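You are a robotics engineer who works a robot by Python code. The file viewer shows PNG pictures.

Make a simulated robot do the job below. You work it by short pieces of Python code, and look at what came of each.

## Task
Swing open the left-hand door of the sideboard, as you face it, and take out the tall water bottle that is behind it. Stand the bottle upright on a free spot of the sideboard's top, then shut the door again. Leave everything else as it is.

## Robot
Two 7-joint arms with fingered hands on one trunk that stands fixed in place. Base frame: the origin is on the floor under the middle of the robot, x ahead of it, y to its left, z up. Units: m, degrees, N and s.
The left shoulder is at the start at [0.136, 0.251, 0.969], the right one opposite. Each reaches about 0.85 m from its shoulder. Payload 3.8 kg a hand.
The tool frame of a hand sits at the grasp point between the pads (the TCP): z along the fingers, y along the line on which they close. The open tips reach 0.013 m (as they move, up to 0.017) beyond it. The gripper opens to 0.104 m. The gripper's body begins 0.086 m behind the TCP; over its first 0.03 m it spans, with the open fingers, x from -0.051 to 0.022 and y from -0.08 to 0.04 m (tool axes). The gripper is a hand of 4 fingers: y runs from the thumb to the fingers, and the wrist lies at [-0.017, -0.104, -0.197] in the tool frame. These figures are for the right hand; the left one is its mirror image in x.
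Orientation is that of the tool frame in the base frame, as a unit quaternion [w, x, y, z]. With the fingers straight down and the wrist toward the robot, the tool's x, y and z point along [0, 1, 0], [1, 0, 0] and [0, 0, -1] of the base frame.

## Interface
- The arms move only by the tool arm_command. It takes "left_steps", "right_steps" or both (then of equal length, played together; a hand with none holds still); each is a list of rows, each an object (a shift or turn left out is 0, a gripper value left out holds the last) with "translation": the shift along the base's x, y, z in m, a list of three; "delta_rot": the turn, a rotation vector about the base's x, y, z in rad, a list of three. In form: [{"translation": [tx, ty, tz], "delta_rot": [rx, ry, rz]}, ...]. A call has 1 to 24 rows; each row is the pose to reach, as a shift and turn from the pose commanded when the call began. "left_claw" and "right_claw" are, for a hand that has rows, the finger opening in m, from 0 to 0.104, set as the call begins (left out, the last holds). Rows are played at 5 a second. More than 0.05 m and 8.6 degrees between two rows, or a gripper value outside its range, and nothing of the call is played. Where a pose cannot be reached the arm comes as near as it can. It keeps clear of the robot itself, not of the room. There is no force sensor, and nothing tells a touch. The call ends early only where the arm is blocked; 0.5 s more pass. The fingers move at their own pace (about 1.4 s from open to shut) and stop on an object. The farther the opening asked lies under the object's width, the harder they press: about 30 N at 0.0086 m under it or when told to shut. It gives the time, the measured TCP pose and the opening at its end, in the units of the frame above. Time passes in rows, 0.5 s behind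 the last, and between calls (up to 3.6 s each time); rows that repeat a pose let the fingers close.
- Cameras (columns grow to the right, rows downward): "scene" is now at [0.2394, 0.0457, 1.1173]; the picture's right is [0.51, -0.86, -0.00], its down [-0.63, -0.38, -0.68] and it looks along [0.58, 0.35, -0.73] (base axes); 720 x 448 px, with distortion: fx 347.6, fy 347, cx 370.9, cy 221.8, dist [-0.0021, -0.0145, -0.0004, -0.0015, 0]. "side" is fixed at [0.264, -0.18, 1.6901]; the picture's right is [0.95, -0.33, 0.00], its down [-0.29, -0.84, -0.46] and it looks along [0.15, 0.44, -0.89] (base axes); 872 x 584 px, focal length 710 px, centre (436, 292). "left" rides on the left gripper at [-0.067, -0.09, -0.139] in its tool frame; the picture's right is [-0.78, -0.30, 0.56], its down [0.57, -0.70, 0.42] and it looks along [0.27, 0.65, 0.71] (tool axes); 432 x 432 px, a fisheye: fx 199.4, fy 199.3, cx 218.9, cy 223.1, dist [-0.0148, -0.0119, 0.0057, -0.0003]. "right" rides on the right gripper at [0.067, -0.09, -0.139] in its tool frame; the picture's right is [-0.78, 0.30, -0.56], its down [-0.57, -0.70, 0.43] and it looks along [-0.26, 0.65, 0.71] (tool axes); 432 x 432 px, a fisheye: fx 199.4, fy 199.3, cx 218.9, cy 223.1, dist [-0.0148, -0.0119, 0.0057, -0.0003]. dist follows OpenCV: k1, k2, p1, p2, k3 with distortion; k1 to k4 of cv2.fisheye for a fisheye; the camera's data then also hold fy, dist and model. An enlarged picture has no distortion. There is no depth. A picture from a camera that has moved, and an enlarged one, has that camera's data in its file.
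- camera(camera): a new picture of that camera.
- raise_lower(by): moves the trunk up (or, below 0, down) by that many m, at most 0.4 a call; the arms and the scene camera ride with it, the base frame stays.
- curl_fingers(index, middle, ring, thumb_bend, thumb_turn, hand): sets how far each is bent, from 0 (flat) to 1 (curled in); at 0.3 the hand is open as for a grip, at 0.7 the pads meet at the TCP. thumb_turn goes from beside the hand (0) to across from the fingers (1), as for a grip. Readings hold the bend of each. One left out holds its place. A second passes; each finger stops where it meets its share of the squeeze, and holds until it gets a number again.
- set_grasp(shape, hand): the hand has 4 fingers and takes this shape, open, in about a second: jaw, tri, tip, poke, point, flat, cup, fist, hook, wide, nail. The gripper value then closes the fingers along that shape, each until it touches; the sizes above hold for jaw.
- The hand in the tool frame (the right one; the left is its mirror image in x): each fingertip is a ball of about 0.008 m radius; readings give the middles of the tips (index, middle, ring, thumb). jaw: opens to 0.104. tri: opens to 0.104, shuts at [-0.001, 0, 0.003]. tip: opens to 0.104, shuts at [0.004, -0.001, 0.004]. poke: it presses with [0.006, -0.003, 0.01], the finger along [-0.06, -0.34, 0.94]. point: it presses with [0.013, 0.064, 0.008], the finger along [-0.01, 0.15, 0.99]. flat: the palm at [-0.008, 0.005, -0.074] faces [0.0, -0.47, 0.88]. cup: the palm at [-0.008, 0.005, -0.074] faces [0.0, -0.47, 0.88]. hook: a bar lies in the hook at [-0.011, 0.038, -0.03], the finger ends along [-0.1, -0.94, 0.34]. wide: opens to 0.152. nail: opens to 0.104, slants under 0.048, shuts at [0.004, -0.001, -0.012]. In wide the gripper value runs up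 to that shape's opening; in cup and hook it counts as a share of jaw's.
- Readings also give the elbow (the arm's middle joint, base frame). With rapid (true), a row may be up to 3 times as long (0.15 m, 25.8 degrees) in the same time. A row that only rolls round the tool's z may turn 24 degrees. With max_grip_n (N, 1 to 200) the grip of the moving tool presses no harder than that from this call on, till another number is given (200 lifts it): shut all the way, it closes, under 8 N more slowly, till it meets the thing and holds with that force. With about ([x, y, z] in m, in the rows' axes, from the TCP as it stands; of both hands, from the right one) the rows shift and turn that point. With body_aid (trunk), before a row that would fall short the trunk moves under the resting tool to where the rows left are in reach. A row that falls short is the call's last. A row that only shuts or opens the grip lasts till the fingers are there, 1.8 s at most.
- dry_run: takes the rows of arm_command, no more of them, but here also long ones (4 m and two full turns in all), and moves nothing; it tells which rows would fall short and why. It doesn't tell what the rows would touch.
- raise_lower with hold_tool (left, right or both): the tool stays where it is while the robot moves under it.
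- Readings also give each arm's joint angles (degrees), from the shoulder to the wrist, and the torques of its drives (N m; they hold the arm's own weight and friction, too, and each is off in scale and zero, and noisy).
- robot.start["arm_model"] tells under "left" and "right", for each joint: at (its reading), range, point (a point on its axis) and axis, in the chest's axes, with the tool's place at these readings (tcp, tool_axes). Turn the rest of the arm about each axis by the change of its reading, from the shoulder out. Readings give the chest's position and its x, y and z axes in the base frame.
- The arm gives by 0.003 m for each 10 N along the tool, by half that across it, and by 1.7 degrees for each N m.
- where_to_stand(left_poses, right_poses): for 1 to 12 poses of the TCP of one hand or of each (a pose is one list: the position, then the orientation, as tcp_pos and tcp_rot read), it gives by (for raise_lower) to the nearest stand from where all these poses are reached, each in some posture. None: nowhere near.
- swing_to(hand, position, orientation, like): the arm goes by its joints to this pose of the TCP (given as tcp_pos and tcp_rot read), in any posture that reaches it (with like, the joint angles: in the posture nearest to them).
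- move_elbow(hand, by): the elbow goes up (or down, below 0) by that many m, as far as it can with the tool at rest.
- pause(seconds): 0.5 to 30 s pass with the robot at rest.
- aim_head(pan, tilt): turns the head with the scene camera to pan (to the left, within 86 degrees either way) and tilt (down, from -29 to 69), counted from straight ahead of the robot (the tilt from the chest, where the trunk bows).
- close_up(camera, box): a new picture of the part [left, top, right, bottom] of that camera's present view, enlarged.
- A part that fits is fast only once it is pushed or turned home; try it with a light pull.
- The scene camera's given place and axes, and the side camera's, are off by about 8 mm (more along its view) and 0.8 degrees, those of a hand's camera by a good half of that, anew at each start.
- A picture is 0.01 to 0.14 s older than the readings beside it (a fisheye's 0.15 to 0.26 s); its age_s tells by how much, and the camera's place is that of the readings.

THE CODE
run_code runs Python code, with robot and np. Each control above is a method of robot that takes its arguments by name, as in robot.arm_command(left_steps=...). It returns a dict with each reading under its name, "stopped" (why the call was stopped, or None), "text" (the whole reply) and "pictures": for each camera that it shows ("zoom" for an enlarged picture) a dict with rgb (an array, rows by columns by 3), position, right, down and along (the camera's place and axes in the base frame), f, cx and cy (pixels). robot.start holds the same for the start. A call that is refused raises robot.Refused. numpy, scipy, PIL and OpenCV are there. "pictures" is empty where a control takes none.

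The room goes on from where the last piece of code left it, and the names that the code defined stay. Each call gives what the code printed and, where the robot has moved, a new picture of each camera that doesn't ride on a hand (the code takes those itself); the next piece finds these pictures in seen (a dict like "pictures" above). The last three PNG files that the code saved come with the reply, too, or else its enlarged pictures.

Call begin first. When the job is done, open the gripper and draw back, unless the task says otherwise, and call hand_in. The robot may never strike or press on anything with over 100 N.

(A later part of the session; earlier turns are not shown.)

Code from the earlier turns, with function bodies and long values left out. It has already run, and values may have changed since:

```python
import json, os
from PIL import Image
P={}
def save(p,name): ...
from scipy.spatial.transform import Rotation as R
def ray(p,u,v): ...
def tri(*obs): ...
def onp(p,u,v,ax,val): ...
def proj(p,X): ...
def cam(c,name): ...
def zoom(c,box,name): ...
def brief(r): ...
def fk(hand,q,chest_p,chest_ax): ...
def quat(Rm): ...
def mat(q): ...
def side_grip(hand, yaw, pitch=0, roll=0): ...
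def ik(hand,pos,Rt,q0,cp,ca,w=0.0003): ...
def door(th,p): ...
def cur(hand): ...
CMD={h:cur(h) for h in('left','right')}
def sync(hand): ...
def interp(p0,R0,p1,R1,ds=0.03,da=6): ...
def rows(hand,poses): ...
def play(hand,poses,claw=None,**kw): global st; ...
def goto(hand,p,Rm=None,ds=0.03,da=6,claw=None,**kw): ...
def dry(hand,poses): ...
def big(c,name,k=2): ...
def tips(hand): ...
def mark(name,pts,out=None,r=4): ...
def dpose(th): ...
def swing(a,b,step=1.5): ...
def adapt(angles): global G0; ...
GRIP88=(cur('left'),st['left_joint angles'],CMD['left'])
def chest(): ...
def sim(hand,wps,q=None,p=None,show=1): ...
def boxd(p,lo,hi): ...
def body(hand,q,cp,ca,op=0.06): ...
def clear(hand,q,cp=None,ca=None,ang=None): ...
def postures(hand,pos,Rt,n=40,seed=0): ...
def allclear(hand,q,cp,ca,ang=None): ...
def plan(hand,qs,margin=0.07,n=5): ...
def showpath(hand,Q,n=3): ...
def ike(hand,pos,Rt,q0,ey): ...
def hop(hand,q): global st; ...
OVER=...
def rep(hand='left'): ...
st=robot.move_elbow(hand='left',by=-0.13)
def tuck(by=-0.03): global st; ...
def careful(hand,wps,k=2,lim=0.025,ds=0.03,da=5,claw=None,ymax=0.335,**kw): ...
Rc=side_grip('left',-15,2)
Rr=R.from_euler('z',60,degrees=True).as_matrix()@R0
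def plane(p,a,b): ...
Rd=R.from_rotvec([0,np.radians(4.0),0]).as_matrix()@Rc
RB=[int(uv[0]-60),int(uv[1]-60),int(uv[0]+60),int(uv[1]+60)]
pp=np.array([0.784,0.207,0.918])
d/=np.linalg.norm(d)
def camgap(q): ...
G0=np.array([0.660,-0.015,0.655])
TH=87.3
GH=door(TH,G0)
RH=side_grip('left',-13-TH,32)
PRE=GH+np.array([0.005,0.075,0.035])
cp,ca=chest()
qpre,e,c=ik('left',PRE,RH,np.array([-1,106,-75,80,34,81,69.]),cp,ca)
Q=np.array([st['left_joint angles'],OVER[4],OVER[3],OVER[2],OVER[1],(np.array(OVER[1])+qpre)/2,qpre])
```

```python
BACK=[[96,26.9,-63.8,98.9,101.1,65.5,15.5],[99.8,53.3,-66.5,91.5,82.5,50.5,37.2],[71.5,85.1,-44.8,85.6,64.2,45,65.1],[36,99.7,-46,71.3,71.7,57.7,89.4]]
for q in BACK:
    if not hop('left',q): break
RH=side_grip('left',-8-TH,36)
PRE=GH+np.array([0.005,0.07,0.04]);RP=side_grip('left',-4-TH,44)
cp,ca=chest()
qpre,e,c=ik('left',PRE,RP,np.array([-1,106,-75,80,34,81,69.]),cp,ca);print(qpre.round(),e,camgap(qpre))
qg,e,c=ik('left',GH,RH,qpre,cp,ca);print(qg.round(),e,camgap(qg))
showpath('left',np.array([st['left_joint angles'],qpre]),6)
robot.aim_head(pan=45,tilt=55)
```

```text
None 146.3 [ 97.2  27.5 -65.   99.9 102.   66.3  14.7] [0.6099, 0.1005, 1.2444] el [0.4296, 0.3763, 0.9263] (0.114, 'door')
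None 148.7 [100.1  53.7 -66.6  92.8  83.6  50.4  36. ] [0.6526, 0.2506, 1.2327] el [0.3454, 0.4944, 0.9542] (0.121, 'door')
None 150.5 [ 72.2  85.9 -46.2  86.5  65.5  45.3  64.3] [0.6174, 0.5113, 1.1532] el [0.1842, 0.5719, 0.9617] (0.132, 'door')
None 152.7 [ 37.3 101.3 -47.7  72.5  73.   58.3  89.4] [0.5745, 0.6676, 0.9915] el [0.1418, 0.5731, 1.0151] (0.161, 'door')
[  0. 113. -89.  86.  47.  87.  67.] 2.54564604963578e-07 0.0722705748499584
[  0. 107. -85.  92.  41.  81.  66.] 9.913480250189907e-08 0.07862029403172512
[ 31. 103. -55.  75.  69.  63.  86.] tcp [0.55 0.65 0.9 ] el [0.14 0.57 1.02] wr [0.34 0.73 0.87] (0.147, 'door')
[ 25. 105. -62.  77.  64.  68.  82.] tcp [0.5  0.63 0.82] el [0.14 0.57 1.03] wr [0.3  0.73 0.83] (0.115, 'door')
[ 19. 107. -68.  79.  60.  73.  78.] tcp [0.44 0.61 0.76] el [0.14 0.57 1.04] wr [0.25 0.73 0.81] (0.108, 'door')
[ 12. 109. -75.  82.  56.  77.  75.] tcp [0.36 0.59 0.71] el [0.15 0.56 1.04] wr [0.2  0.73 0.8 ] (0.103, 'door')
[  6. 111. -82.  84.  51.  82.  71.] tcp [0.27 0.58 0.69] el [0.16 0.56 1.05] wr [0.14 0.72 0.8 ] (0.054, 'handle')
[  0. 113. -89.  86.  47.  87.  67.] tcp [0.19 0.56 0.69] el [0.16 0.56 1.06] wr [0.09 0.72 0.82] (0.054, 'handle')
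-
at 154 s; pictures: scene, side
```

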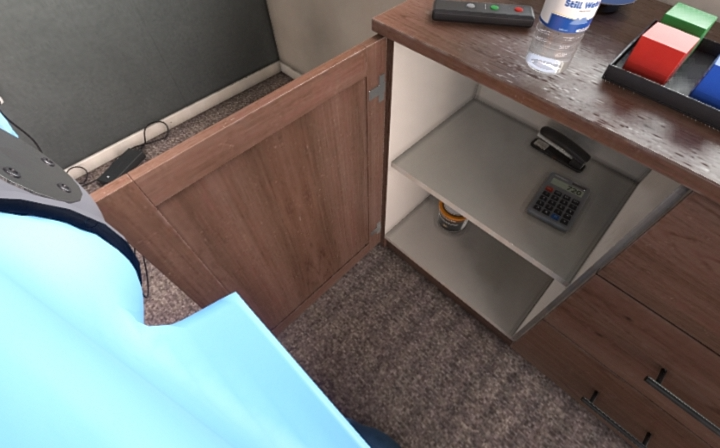

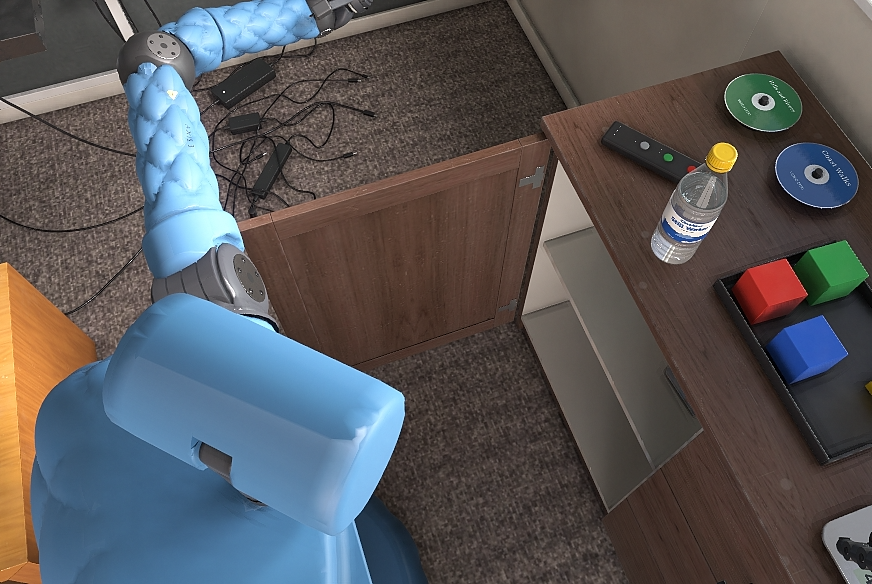

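```python
hop('left',[17,107,-70,80,58,74,77])
goto('left',PRE+[0,0.005,0],RP,ds=0.025,da=4,claw=0.05);rep();print(camgap(np.array(st['left_joint angles'])))
big('left','l13')
BAR=door(TH,[0.650,-0.011,0.0])
pts=[BAR+[0,0,0.742],BAR+[0,0,0.573]];print(BAR,proj('l13',pts)*2)
zoom('side',[190,130,330,250],'z13')
```

```text
None 155.5 [ 19.1 107.7 -72.4  81.2  58.   74.1  76.2] [0.4159, 0.5992, 0.7408] el [0.1432, 0.5638, 1.0432] (0.1, 'door')
None 158.0 [  8.2 112.1 -94.   84.4  43.5  85.9  70. ] [0.1904, 0.5685, 0.6952] el [0.1476, 0.5585, 1.0616] (0.054, 'handle')
0.07097134941586168
[0.18966969 0.50444948 0.        ] [[594.59228137 432.33974514]
 [489.58363622 597.18364282]]
at 158 s; pictures: scene, side, l13.png, z13.png
```

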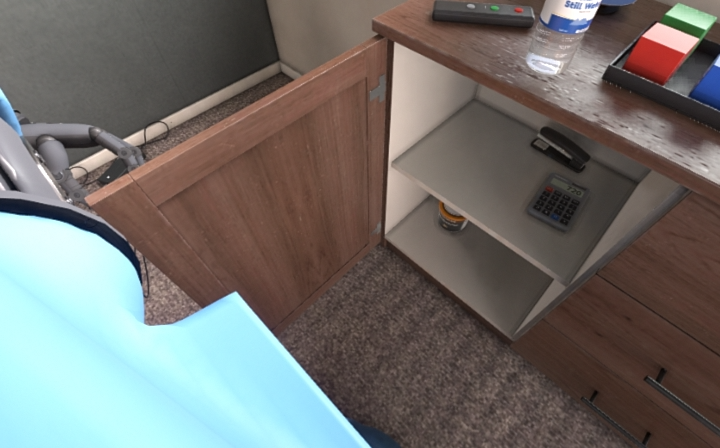

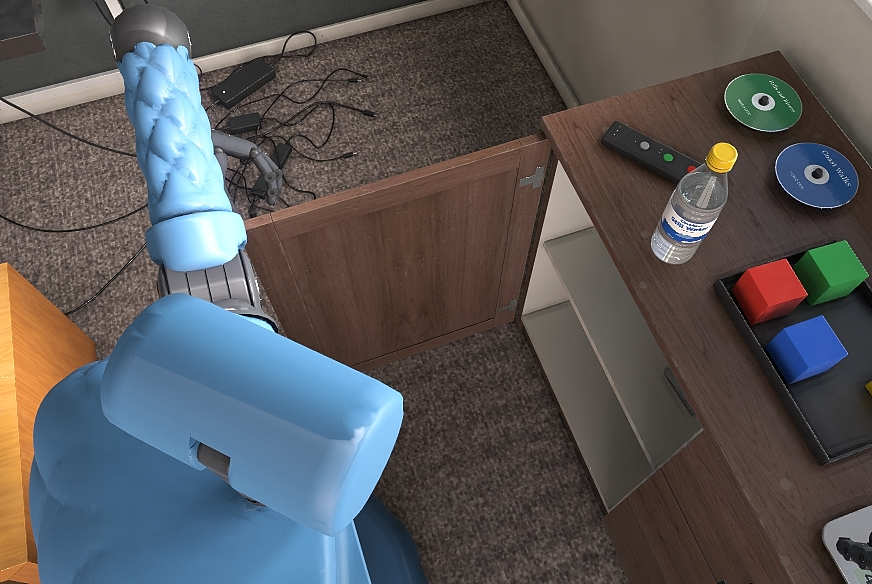

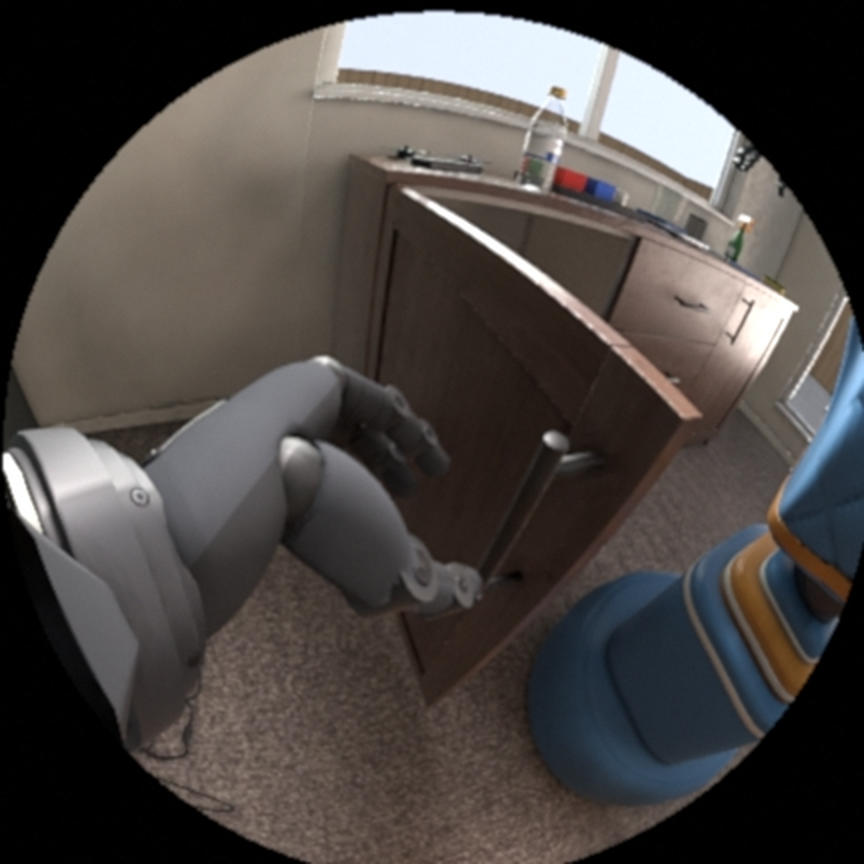

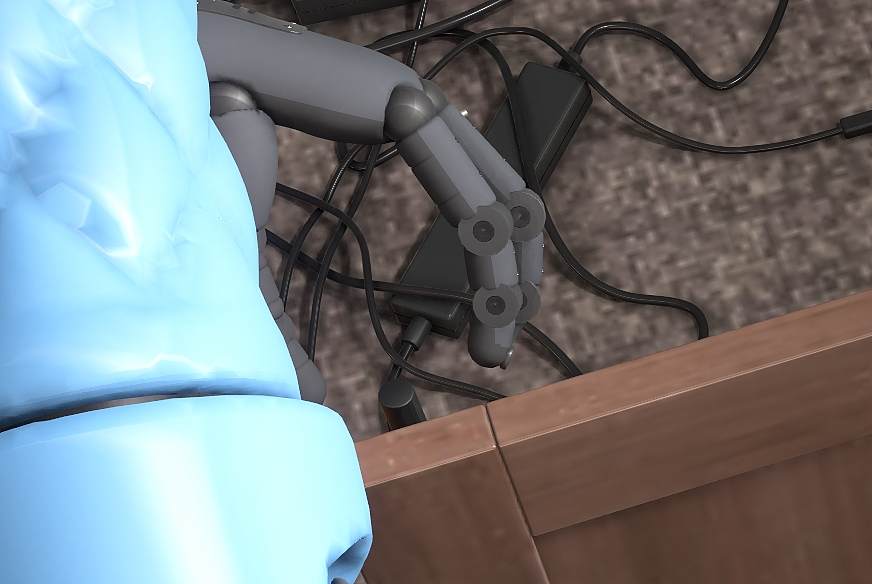

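```python
print(onp('l13',556/2,440/2,2,0.7366),onp('l13',556/2,440/2,2,0.745),onp('z13',396,393,2,0.745),tri(('l13',556/2,440/2),('z13',396,393)))
T=tips('left');print(T,proj('z13',T),onp('z13',489,347,2,T[0][2]))
print('post foot',onp('l13',603/2,459/2,2,0.72),'door corner',onp('l13',684/2,420/2,2,0.77),onp('l13',700/2,418/2,2,0.77))
```

```text
[0.1928 0.522  0.7366] [0.1854 0.5305 0.745 ] [0.1949 0.5212 0.745 ] (array([0.1929, 0.5246, 0.7388]), [0.0019, 0.0019])
[[0.22107443 0.55823229 0.70010546]
 [0.22308159 0.57285879 0.68479642]
 [0.2236568  0.58978863 0.67305165]
 [0.15644409 0.56700956 0.69253459]] [[477.70348241 361.54363948]
 [483.11760469 352.32839078]
 [480.90566289 333.68502827]
 [293.31096755 404.78236492]] [0.2261 0.5629 0.7001]
post foot [0.191  0.4846 0.72  ] door corner [0.1652 0.4868 0.77  ] [0.1653 0.4734 0.77  ]
at 158 s; pictures: none, as the robot has not moved
```

```python
TH=88.9;DOORANG=TH
G0=np.array([0.663,-0.012,0.655])
def cpose(th):
    pit=np.interp(th,[0,25,55,89],[4,6,12,36]);yo=np.interp(th,[0,55,89],[-15,-15,-8])
    return door(th,G0),side_grip('left',yo-th,pit)
print(cpose(TH)[0],door(TH,[0.650,-0.010,0]))
dry('left',[cpose(t) for t in np.linspace(TH,0,23)])
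goto('left',*cpose(TH),ds=0.012,da=2,claw=0.04);rep();print(st['left_joint torques'])
big('left','l14')
```

```text
[0.18957381 0.5053963  0.655     ] [0.19132388 0.5184323  0.        ]
every row is in reach
left fingertips at the last pose, as now bent (base frame): [[0.676, 0.019, 0.665], [0.675, 0.02, 0.644], [0.67, 0.022, 0.623], [0.658, -0.044, 0.655]]
None 160.5 [  7.5 105.9 -88.5  88.2  36.8  81.8  69.7] [0.1904, 0.5065, 0.6546] el [0.1486, 0.569, 1.0301] (-0.001, 'door')
[0.3, 15.25, -1.09, -1.72, 0.19, 0.98, 0.01]
at 161 s; pictures: scene, side, l14.png
```

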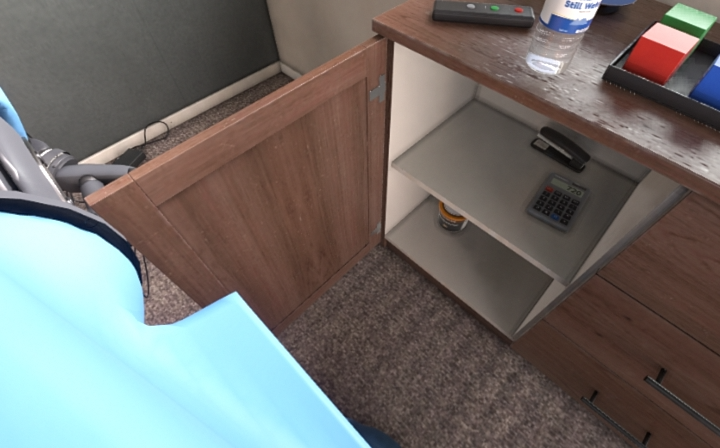

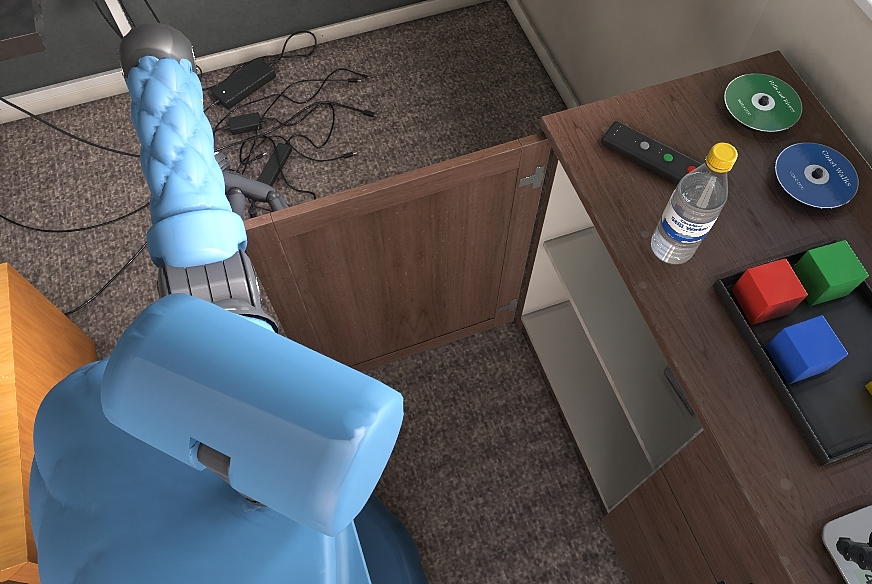

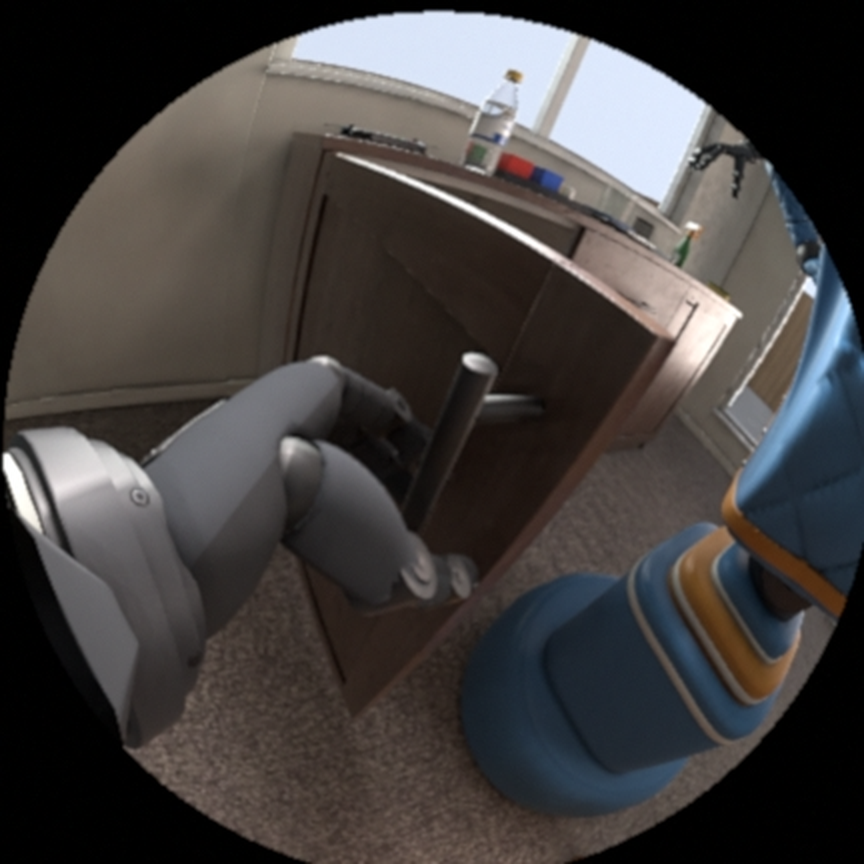

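```python
G0=np.array([0.663,-0.013,0.655])
play('left',[cpose(TH)]*4,claw=0.004,max_grip_n=10);print(st['left_opening'],st['left_joint torques'])
def shut(angles,step=1.2,tl=3.5):
    for a,b in zip(angles[:-1],angles[1:]):
        n=int(np.ceil(abs(b-a)/step))
        ok=play('left',[cpose(t) for t in np.linspace(a,b,n+1)[1:]])
        e=R.from_euler('z',b,degrees=True).apply(cur('left')[0]-cpose(b)[0])
        print(b,'err',e.round(4),'tq',st['left_joint torques'],'q',st['left_joint angles'],'el',st['left_elbow'],'open',st['left_opening'])
        if not ok or abs(st['left_joint torques'][5])>tl: print('halt');return False
    return True
shut([TH,84,78,71,64,57,50])
big('left','l15')
robot.aim_head(pan=20,tilt=55)
```

```text
0.0054 [-0.11, 16.09, -1.32, -1.77, -0.05, 0.82, 0.08]
84 err [-0.0018  0.0008 -0.0002] tq [-0.12, 14.31, -1.59, -1.31, -0.38, 0.83, 0.06] q [7.4, 106.3, -90.3, 97.2, 40.4, 78.8, 66.3] el [0.1475, 0.5689, 1.0307] open 0.0043
78 err [-0.001   0.0016 -0.0008] tq [-1.15, 13.69, -2.44, -0.34, -0.61, 0.64, 0.0] q [7.6, 105.4, -91.5, 107.3, 44.8, 75.0, 61.7] el [0.1447, 0.5721, 1.024] open 0.0042
71 err [-0.0015  0.0017  0.0008] tq [-1.51, 12.83, -2.24, 1.85, -0.65, 0.54, 0.06] q [8.1, 101.9, -92.4, 116.9, 51.1, 71.3, 55.2] el [0.1395, 0.5727, 1.004] open 0.0037
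64 err [0.0001 0.0028 0.0001] tq [-0.57, 10.7, -1.46, 3.08, -0.88, 0.54, 0.11] q [8.9, 95.8, -91.9, 124.5, 58.4, 67.7, 47.2] el [0.136, 0.5737, 0.9725] open 0.0052
57 err [0.     0.0022 0.0014] tq [-1.03, 10.19, -1.22, 4.32, -0.9, 0.54, 0.1] q [9.7, 86.6, -90.3, 129.4, 66.6, 65.8, 38.4] el [0.1276, 0.5688, 0.9207] open 0.0046
50 err [-0.0017  0.001   0.0002] tq [-0.3, 8.34, 0.08, 5.13, -0.68, 0.48, -0.06] q [10.3, 75.7, -87.4, 133.0, 77.7, 64.6, 25.7] el [0.1219, 0.5566, 0.8626] open 0.0038
at 174 s; pictures: scene, side, l15.png
```

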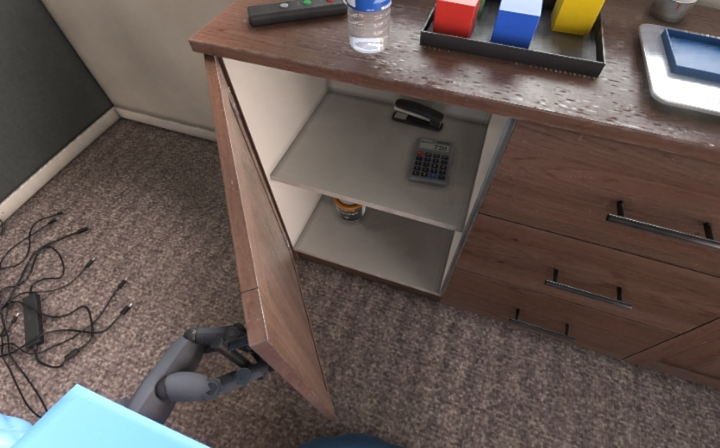

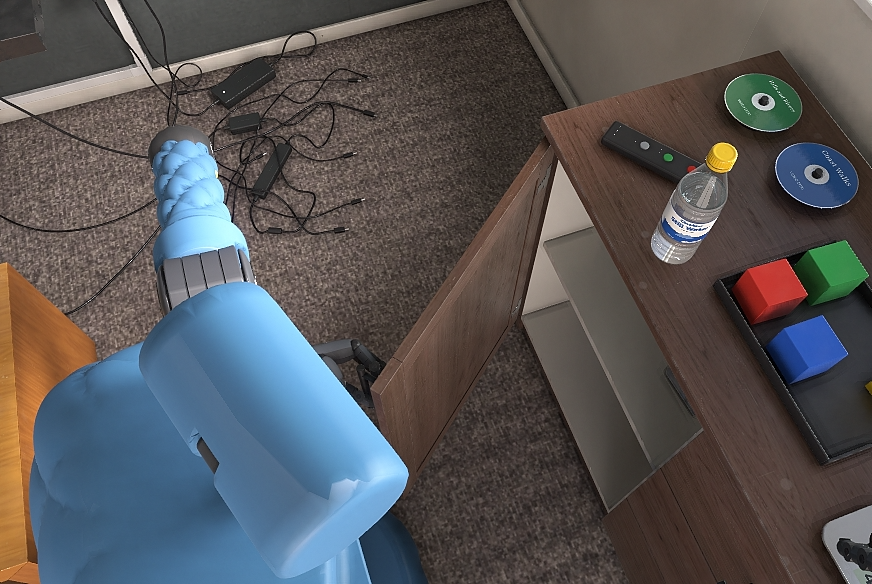

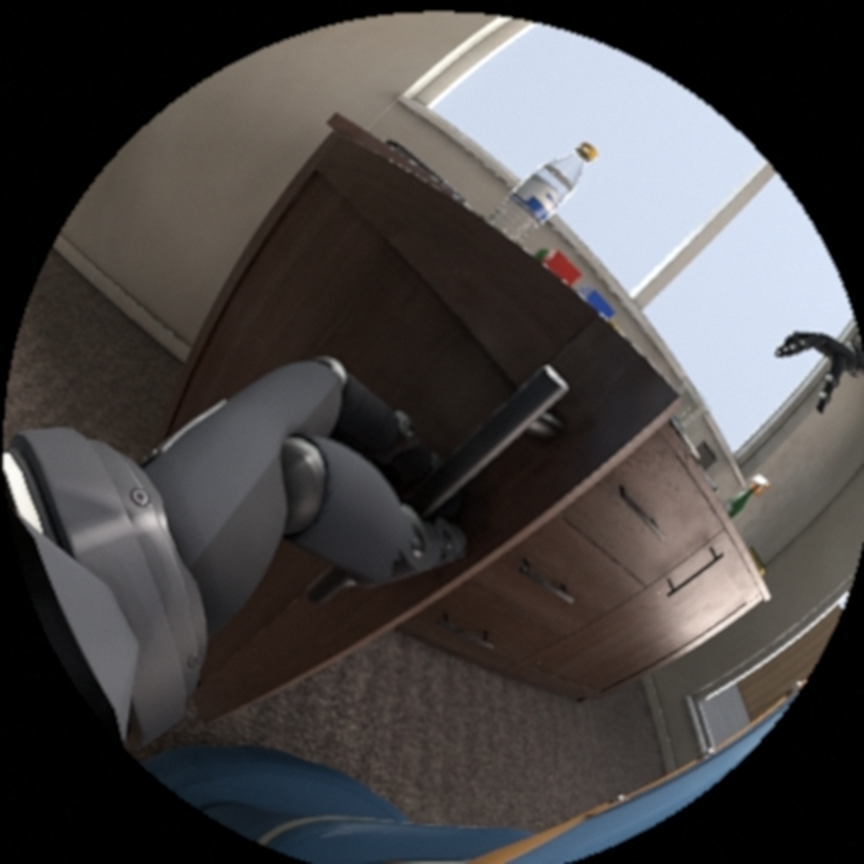

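```python
G0=np.array([0.663,-0.012,0.655])
shut([50,42,34,26,18,10,6,3])
zoom('side',[590,385,720,475],'z14')
```

```text
42 err [-0.001   0.0014 -0.0002] tq [0.91, 7.07, 0.42, 6.21, -0.85, 0.29, -0.04] q [11.8, 61.1, -82.5, 133.9, 90.9, 65.6, 10.1] el [0.1193, 0.5201, 0.7922] open 0.0032
34 err [0.0002 0.0002 0.0008] tq [2.2, 3.49, 0.95, 6.33, -0.92, -0.08, -0.06] q [15.8, 45.4, -78.8, 129.7, 100.4, 69.3, -1.2] el [0.1319, 0.4603, 0.7246] open 0.0026
26 err [0.0015 0.0018 0.001 ] tq [3.1, 1.32, 0.94, 6.41, -1.08, -0.12, 0.02] q [20.2, 30.8, -74.6, 121.2, 105.4, 73.4, -6.8] el [0.1552, 0.3942, 0.6839] open 0.0026
18 err [-0.0007  0.0026  0.0003] tq [5.72, -1.98, 1.61, 5.9, -0.89, -0.24, -0.01] q [24.5, 18.0, -69.3, 110.0, 108.2, 75.7, -9.9] el [0.1814, 0.3256, 0.6617] open 0.0026
10 err [ 0.0002  0.0016 -0.0004] tq [7.16, -3.8, 1.33, 6.55, -0.94, -0.13, -0.08] q [30.9, 6.3, -64.8, 95.3, 109.1, 77.9, -8.7] el [0.2191, 0.259, 0.6588] open 0.0026
6 err [0.0004 0.0004 0.0001] tq [8.74, -4.82, 1.39, 6.53, -0.94, -0.24, -0.07] q [34.9, 1.0, -62.7, 86.6, 109.6, 79.1, -6.8] el [0.2425, 0.2306, 0.666] open 0.0049
3 err [-0.0036  0.0033 -0.0002] tq [11.79, -6.6, 1.34, 6.41, -0.76, -1.58, -0.16] q [38.5, -2.3, -62.1, 79.7, 110.8, 80.6, -4.6] el [0.2583, 0.2108, 0.6775] open 0.0056
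at 186 s; pictures: scene, side, z14.png
```

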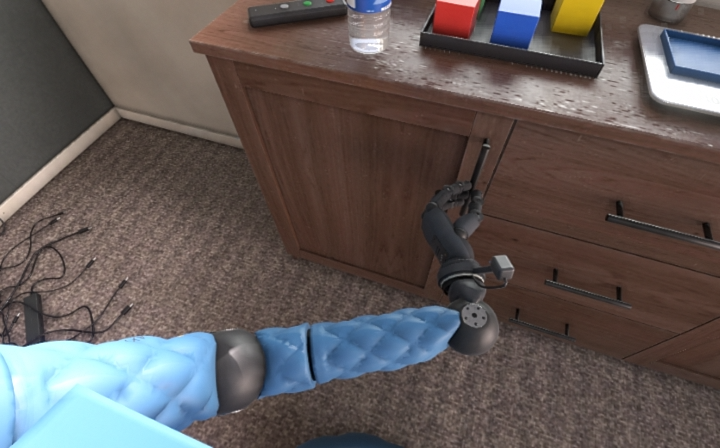

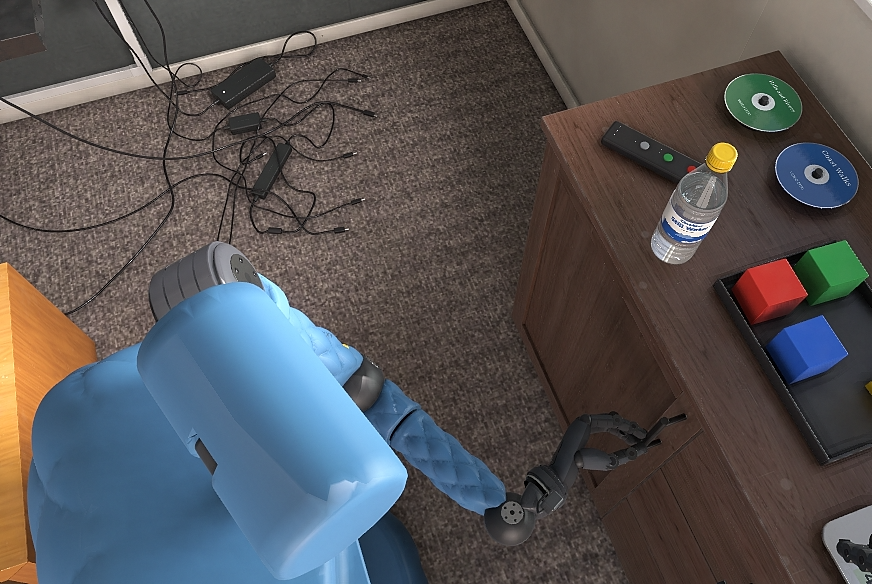

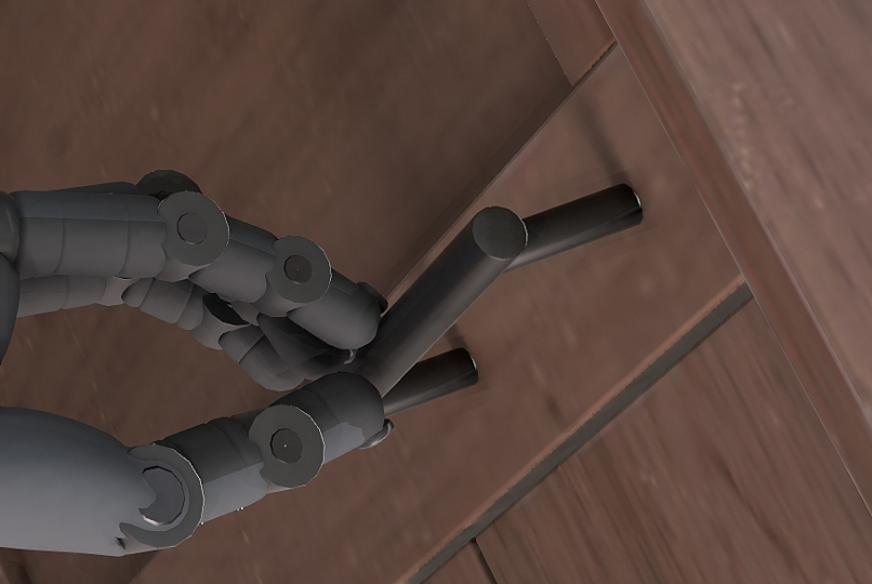

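```python
p0,R0=CMD['left']
goto('left',p0+[-0.03,0.003,0],R0,ds=0.01)
goto('left',[0.50,0.10,0.68],side_grip('left',-20,0),claw=0.104,max_grip_n=200);rep()
zoom('side',[580,360,740,520],'z0new')
a=P['z0']['rgb'].astype(float);b=P['z0new']['rgb'].astype(float)
Image.fromarray(np.hstack([a[60:560,280:640],b[60:560,280:640],np.clip(np.abs(a-b)*4,0,255)[60:560,280:640]]).astype(np.uint8)).save('cmp.png')
cam('side','sideend')
a=P['side0']['rgb'].astype(float);b=P['sideend']['rgb'].astype(float)
Image.fromarray(np.clip(np.abs(a-b)*3,0,255).astype(np.uint8)).save('cmp2.png')
os.remove('sideend.png')
```

```text
None 188.8 [ 25.8  24.  -71.3 115.5 104.8  90.8  -4.7] [0.5009, 0.1027, 0.6806] el [0.1877, 0.3551, 0.671] (0.015, 'torso')
at 190 s; pictures: scene, side, z0new.png, cmp.png, cmp2.png
```

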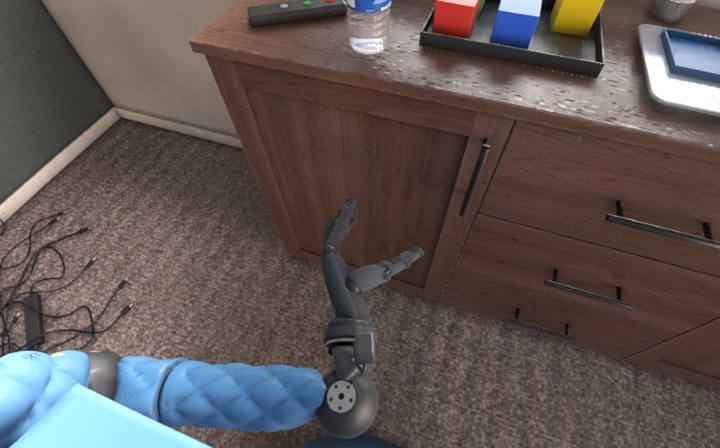

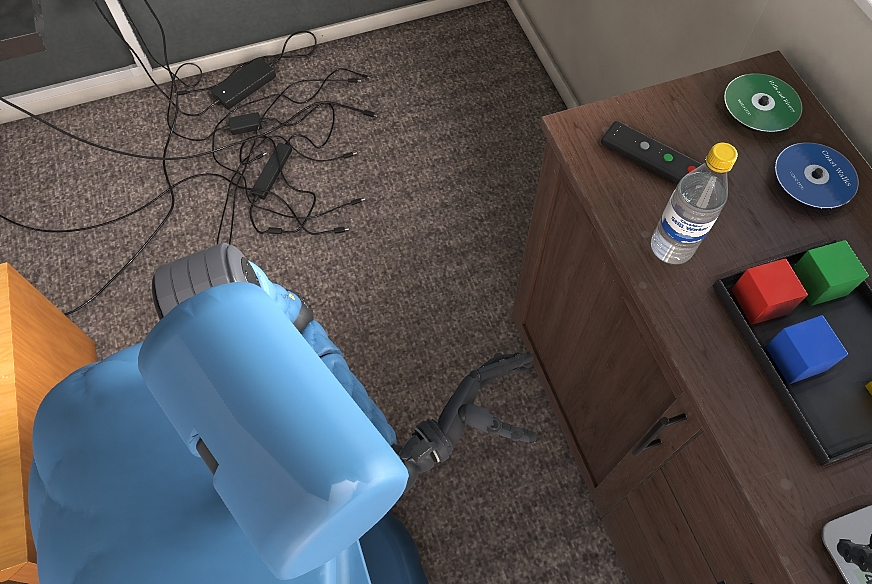

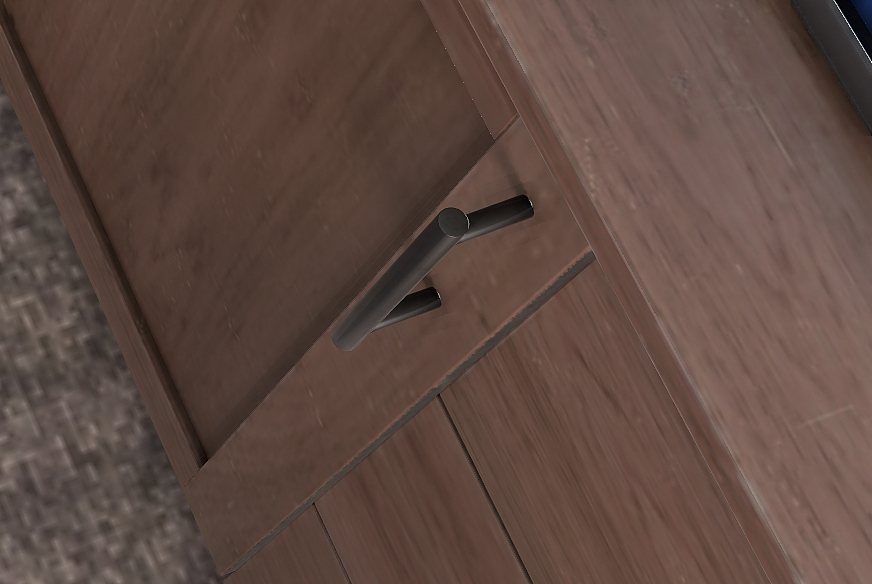

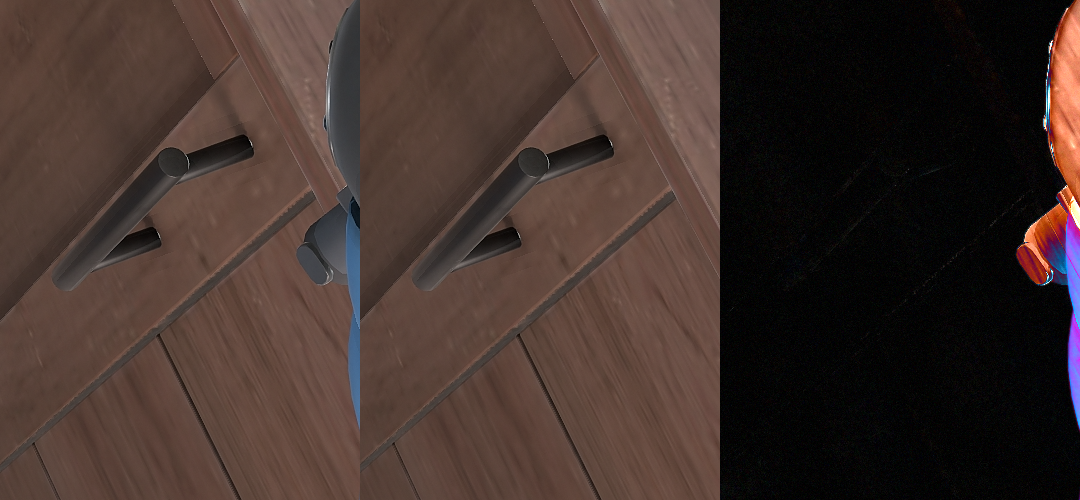

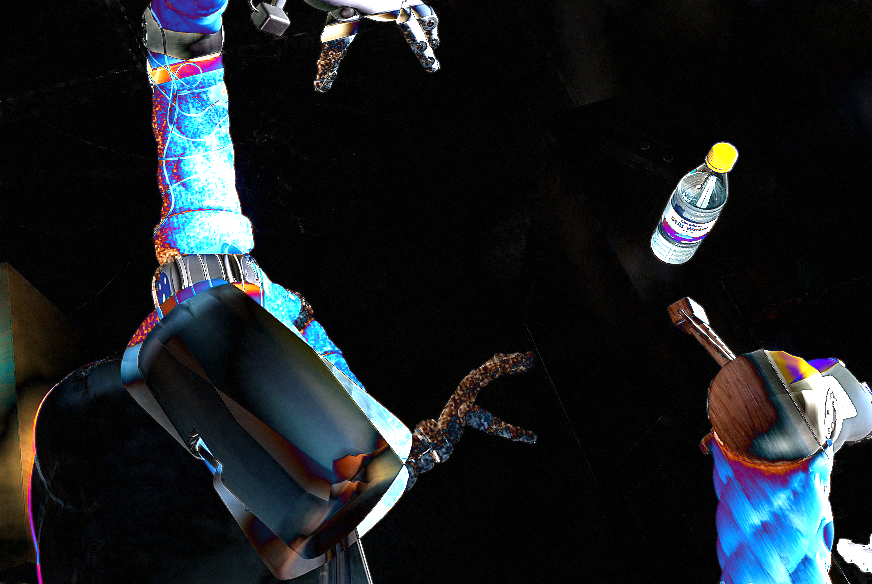

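```python
robot.aim_head(pan=0,tilt=40)
st=robot.pause(seconds=3);brief(st)
```

```text
stopped None t 196.1
left [0.5011, 0.1026, 0.6806] [0.697, 0.121, 0.697, -0.123] 0.0964 q [25.8, 24.0, -71.3, 115.5, 104.8, 90.8, -4.7] tq [5.28, -0.21, 1.43, 5.89, -1.02, -0.18, -0.04] el [0.1882, 0.3553, 0.6703]
right [0.5996, -0.2718, 1.0498] [0.0, 0.261, 0.965, -0.001] 0.1036 q [122.4, 46.9, -58.4, 77.9, 106.9, -98.6, -18.3] tq [14.85, -0.91, 6.51, -0.31, 0.18, 0.55, 0.04] el [0.3637, -0.4698, 1.0473]
chest [0.1212, -0.0007, 0.9755] [-0.127, 0.629]
at 196 s; pictures: scene, side
```

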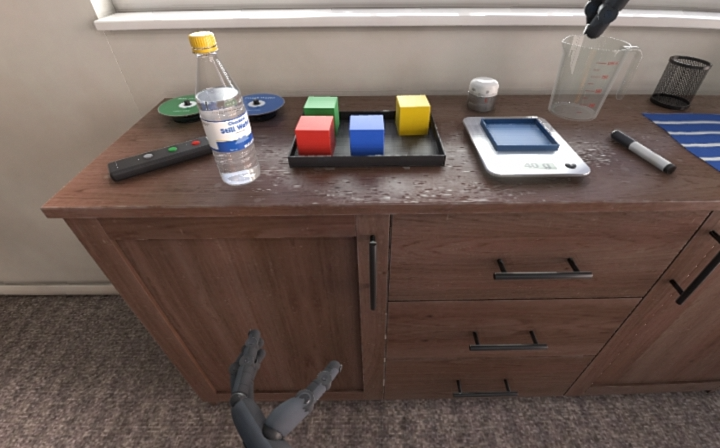

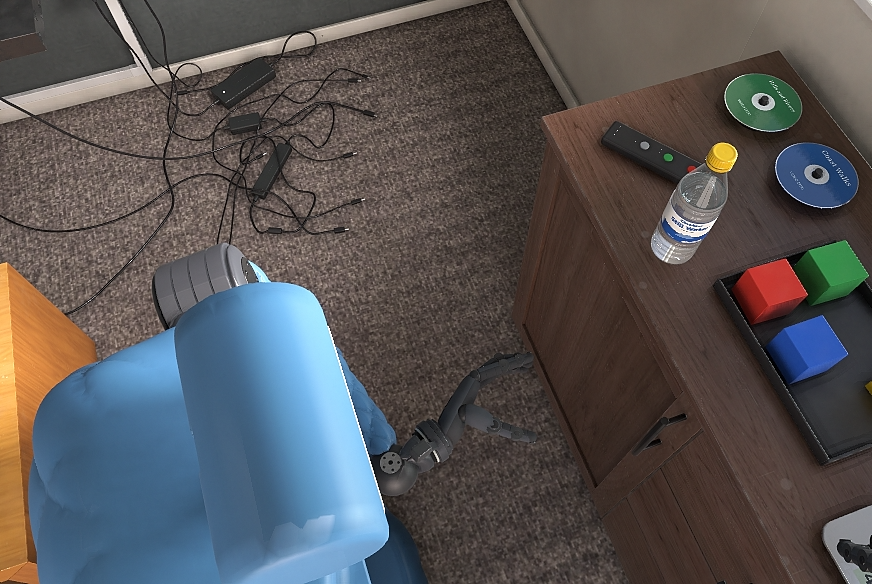

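Request:
hand_in()

```text
Handed in.
```

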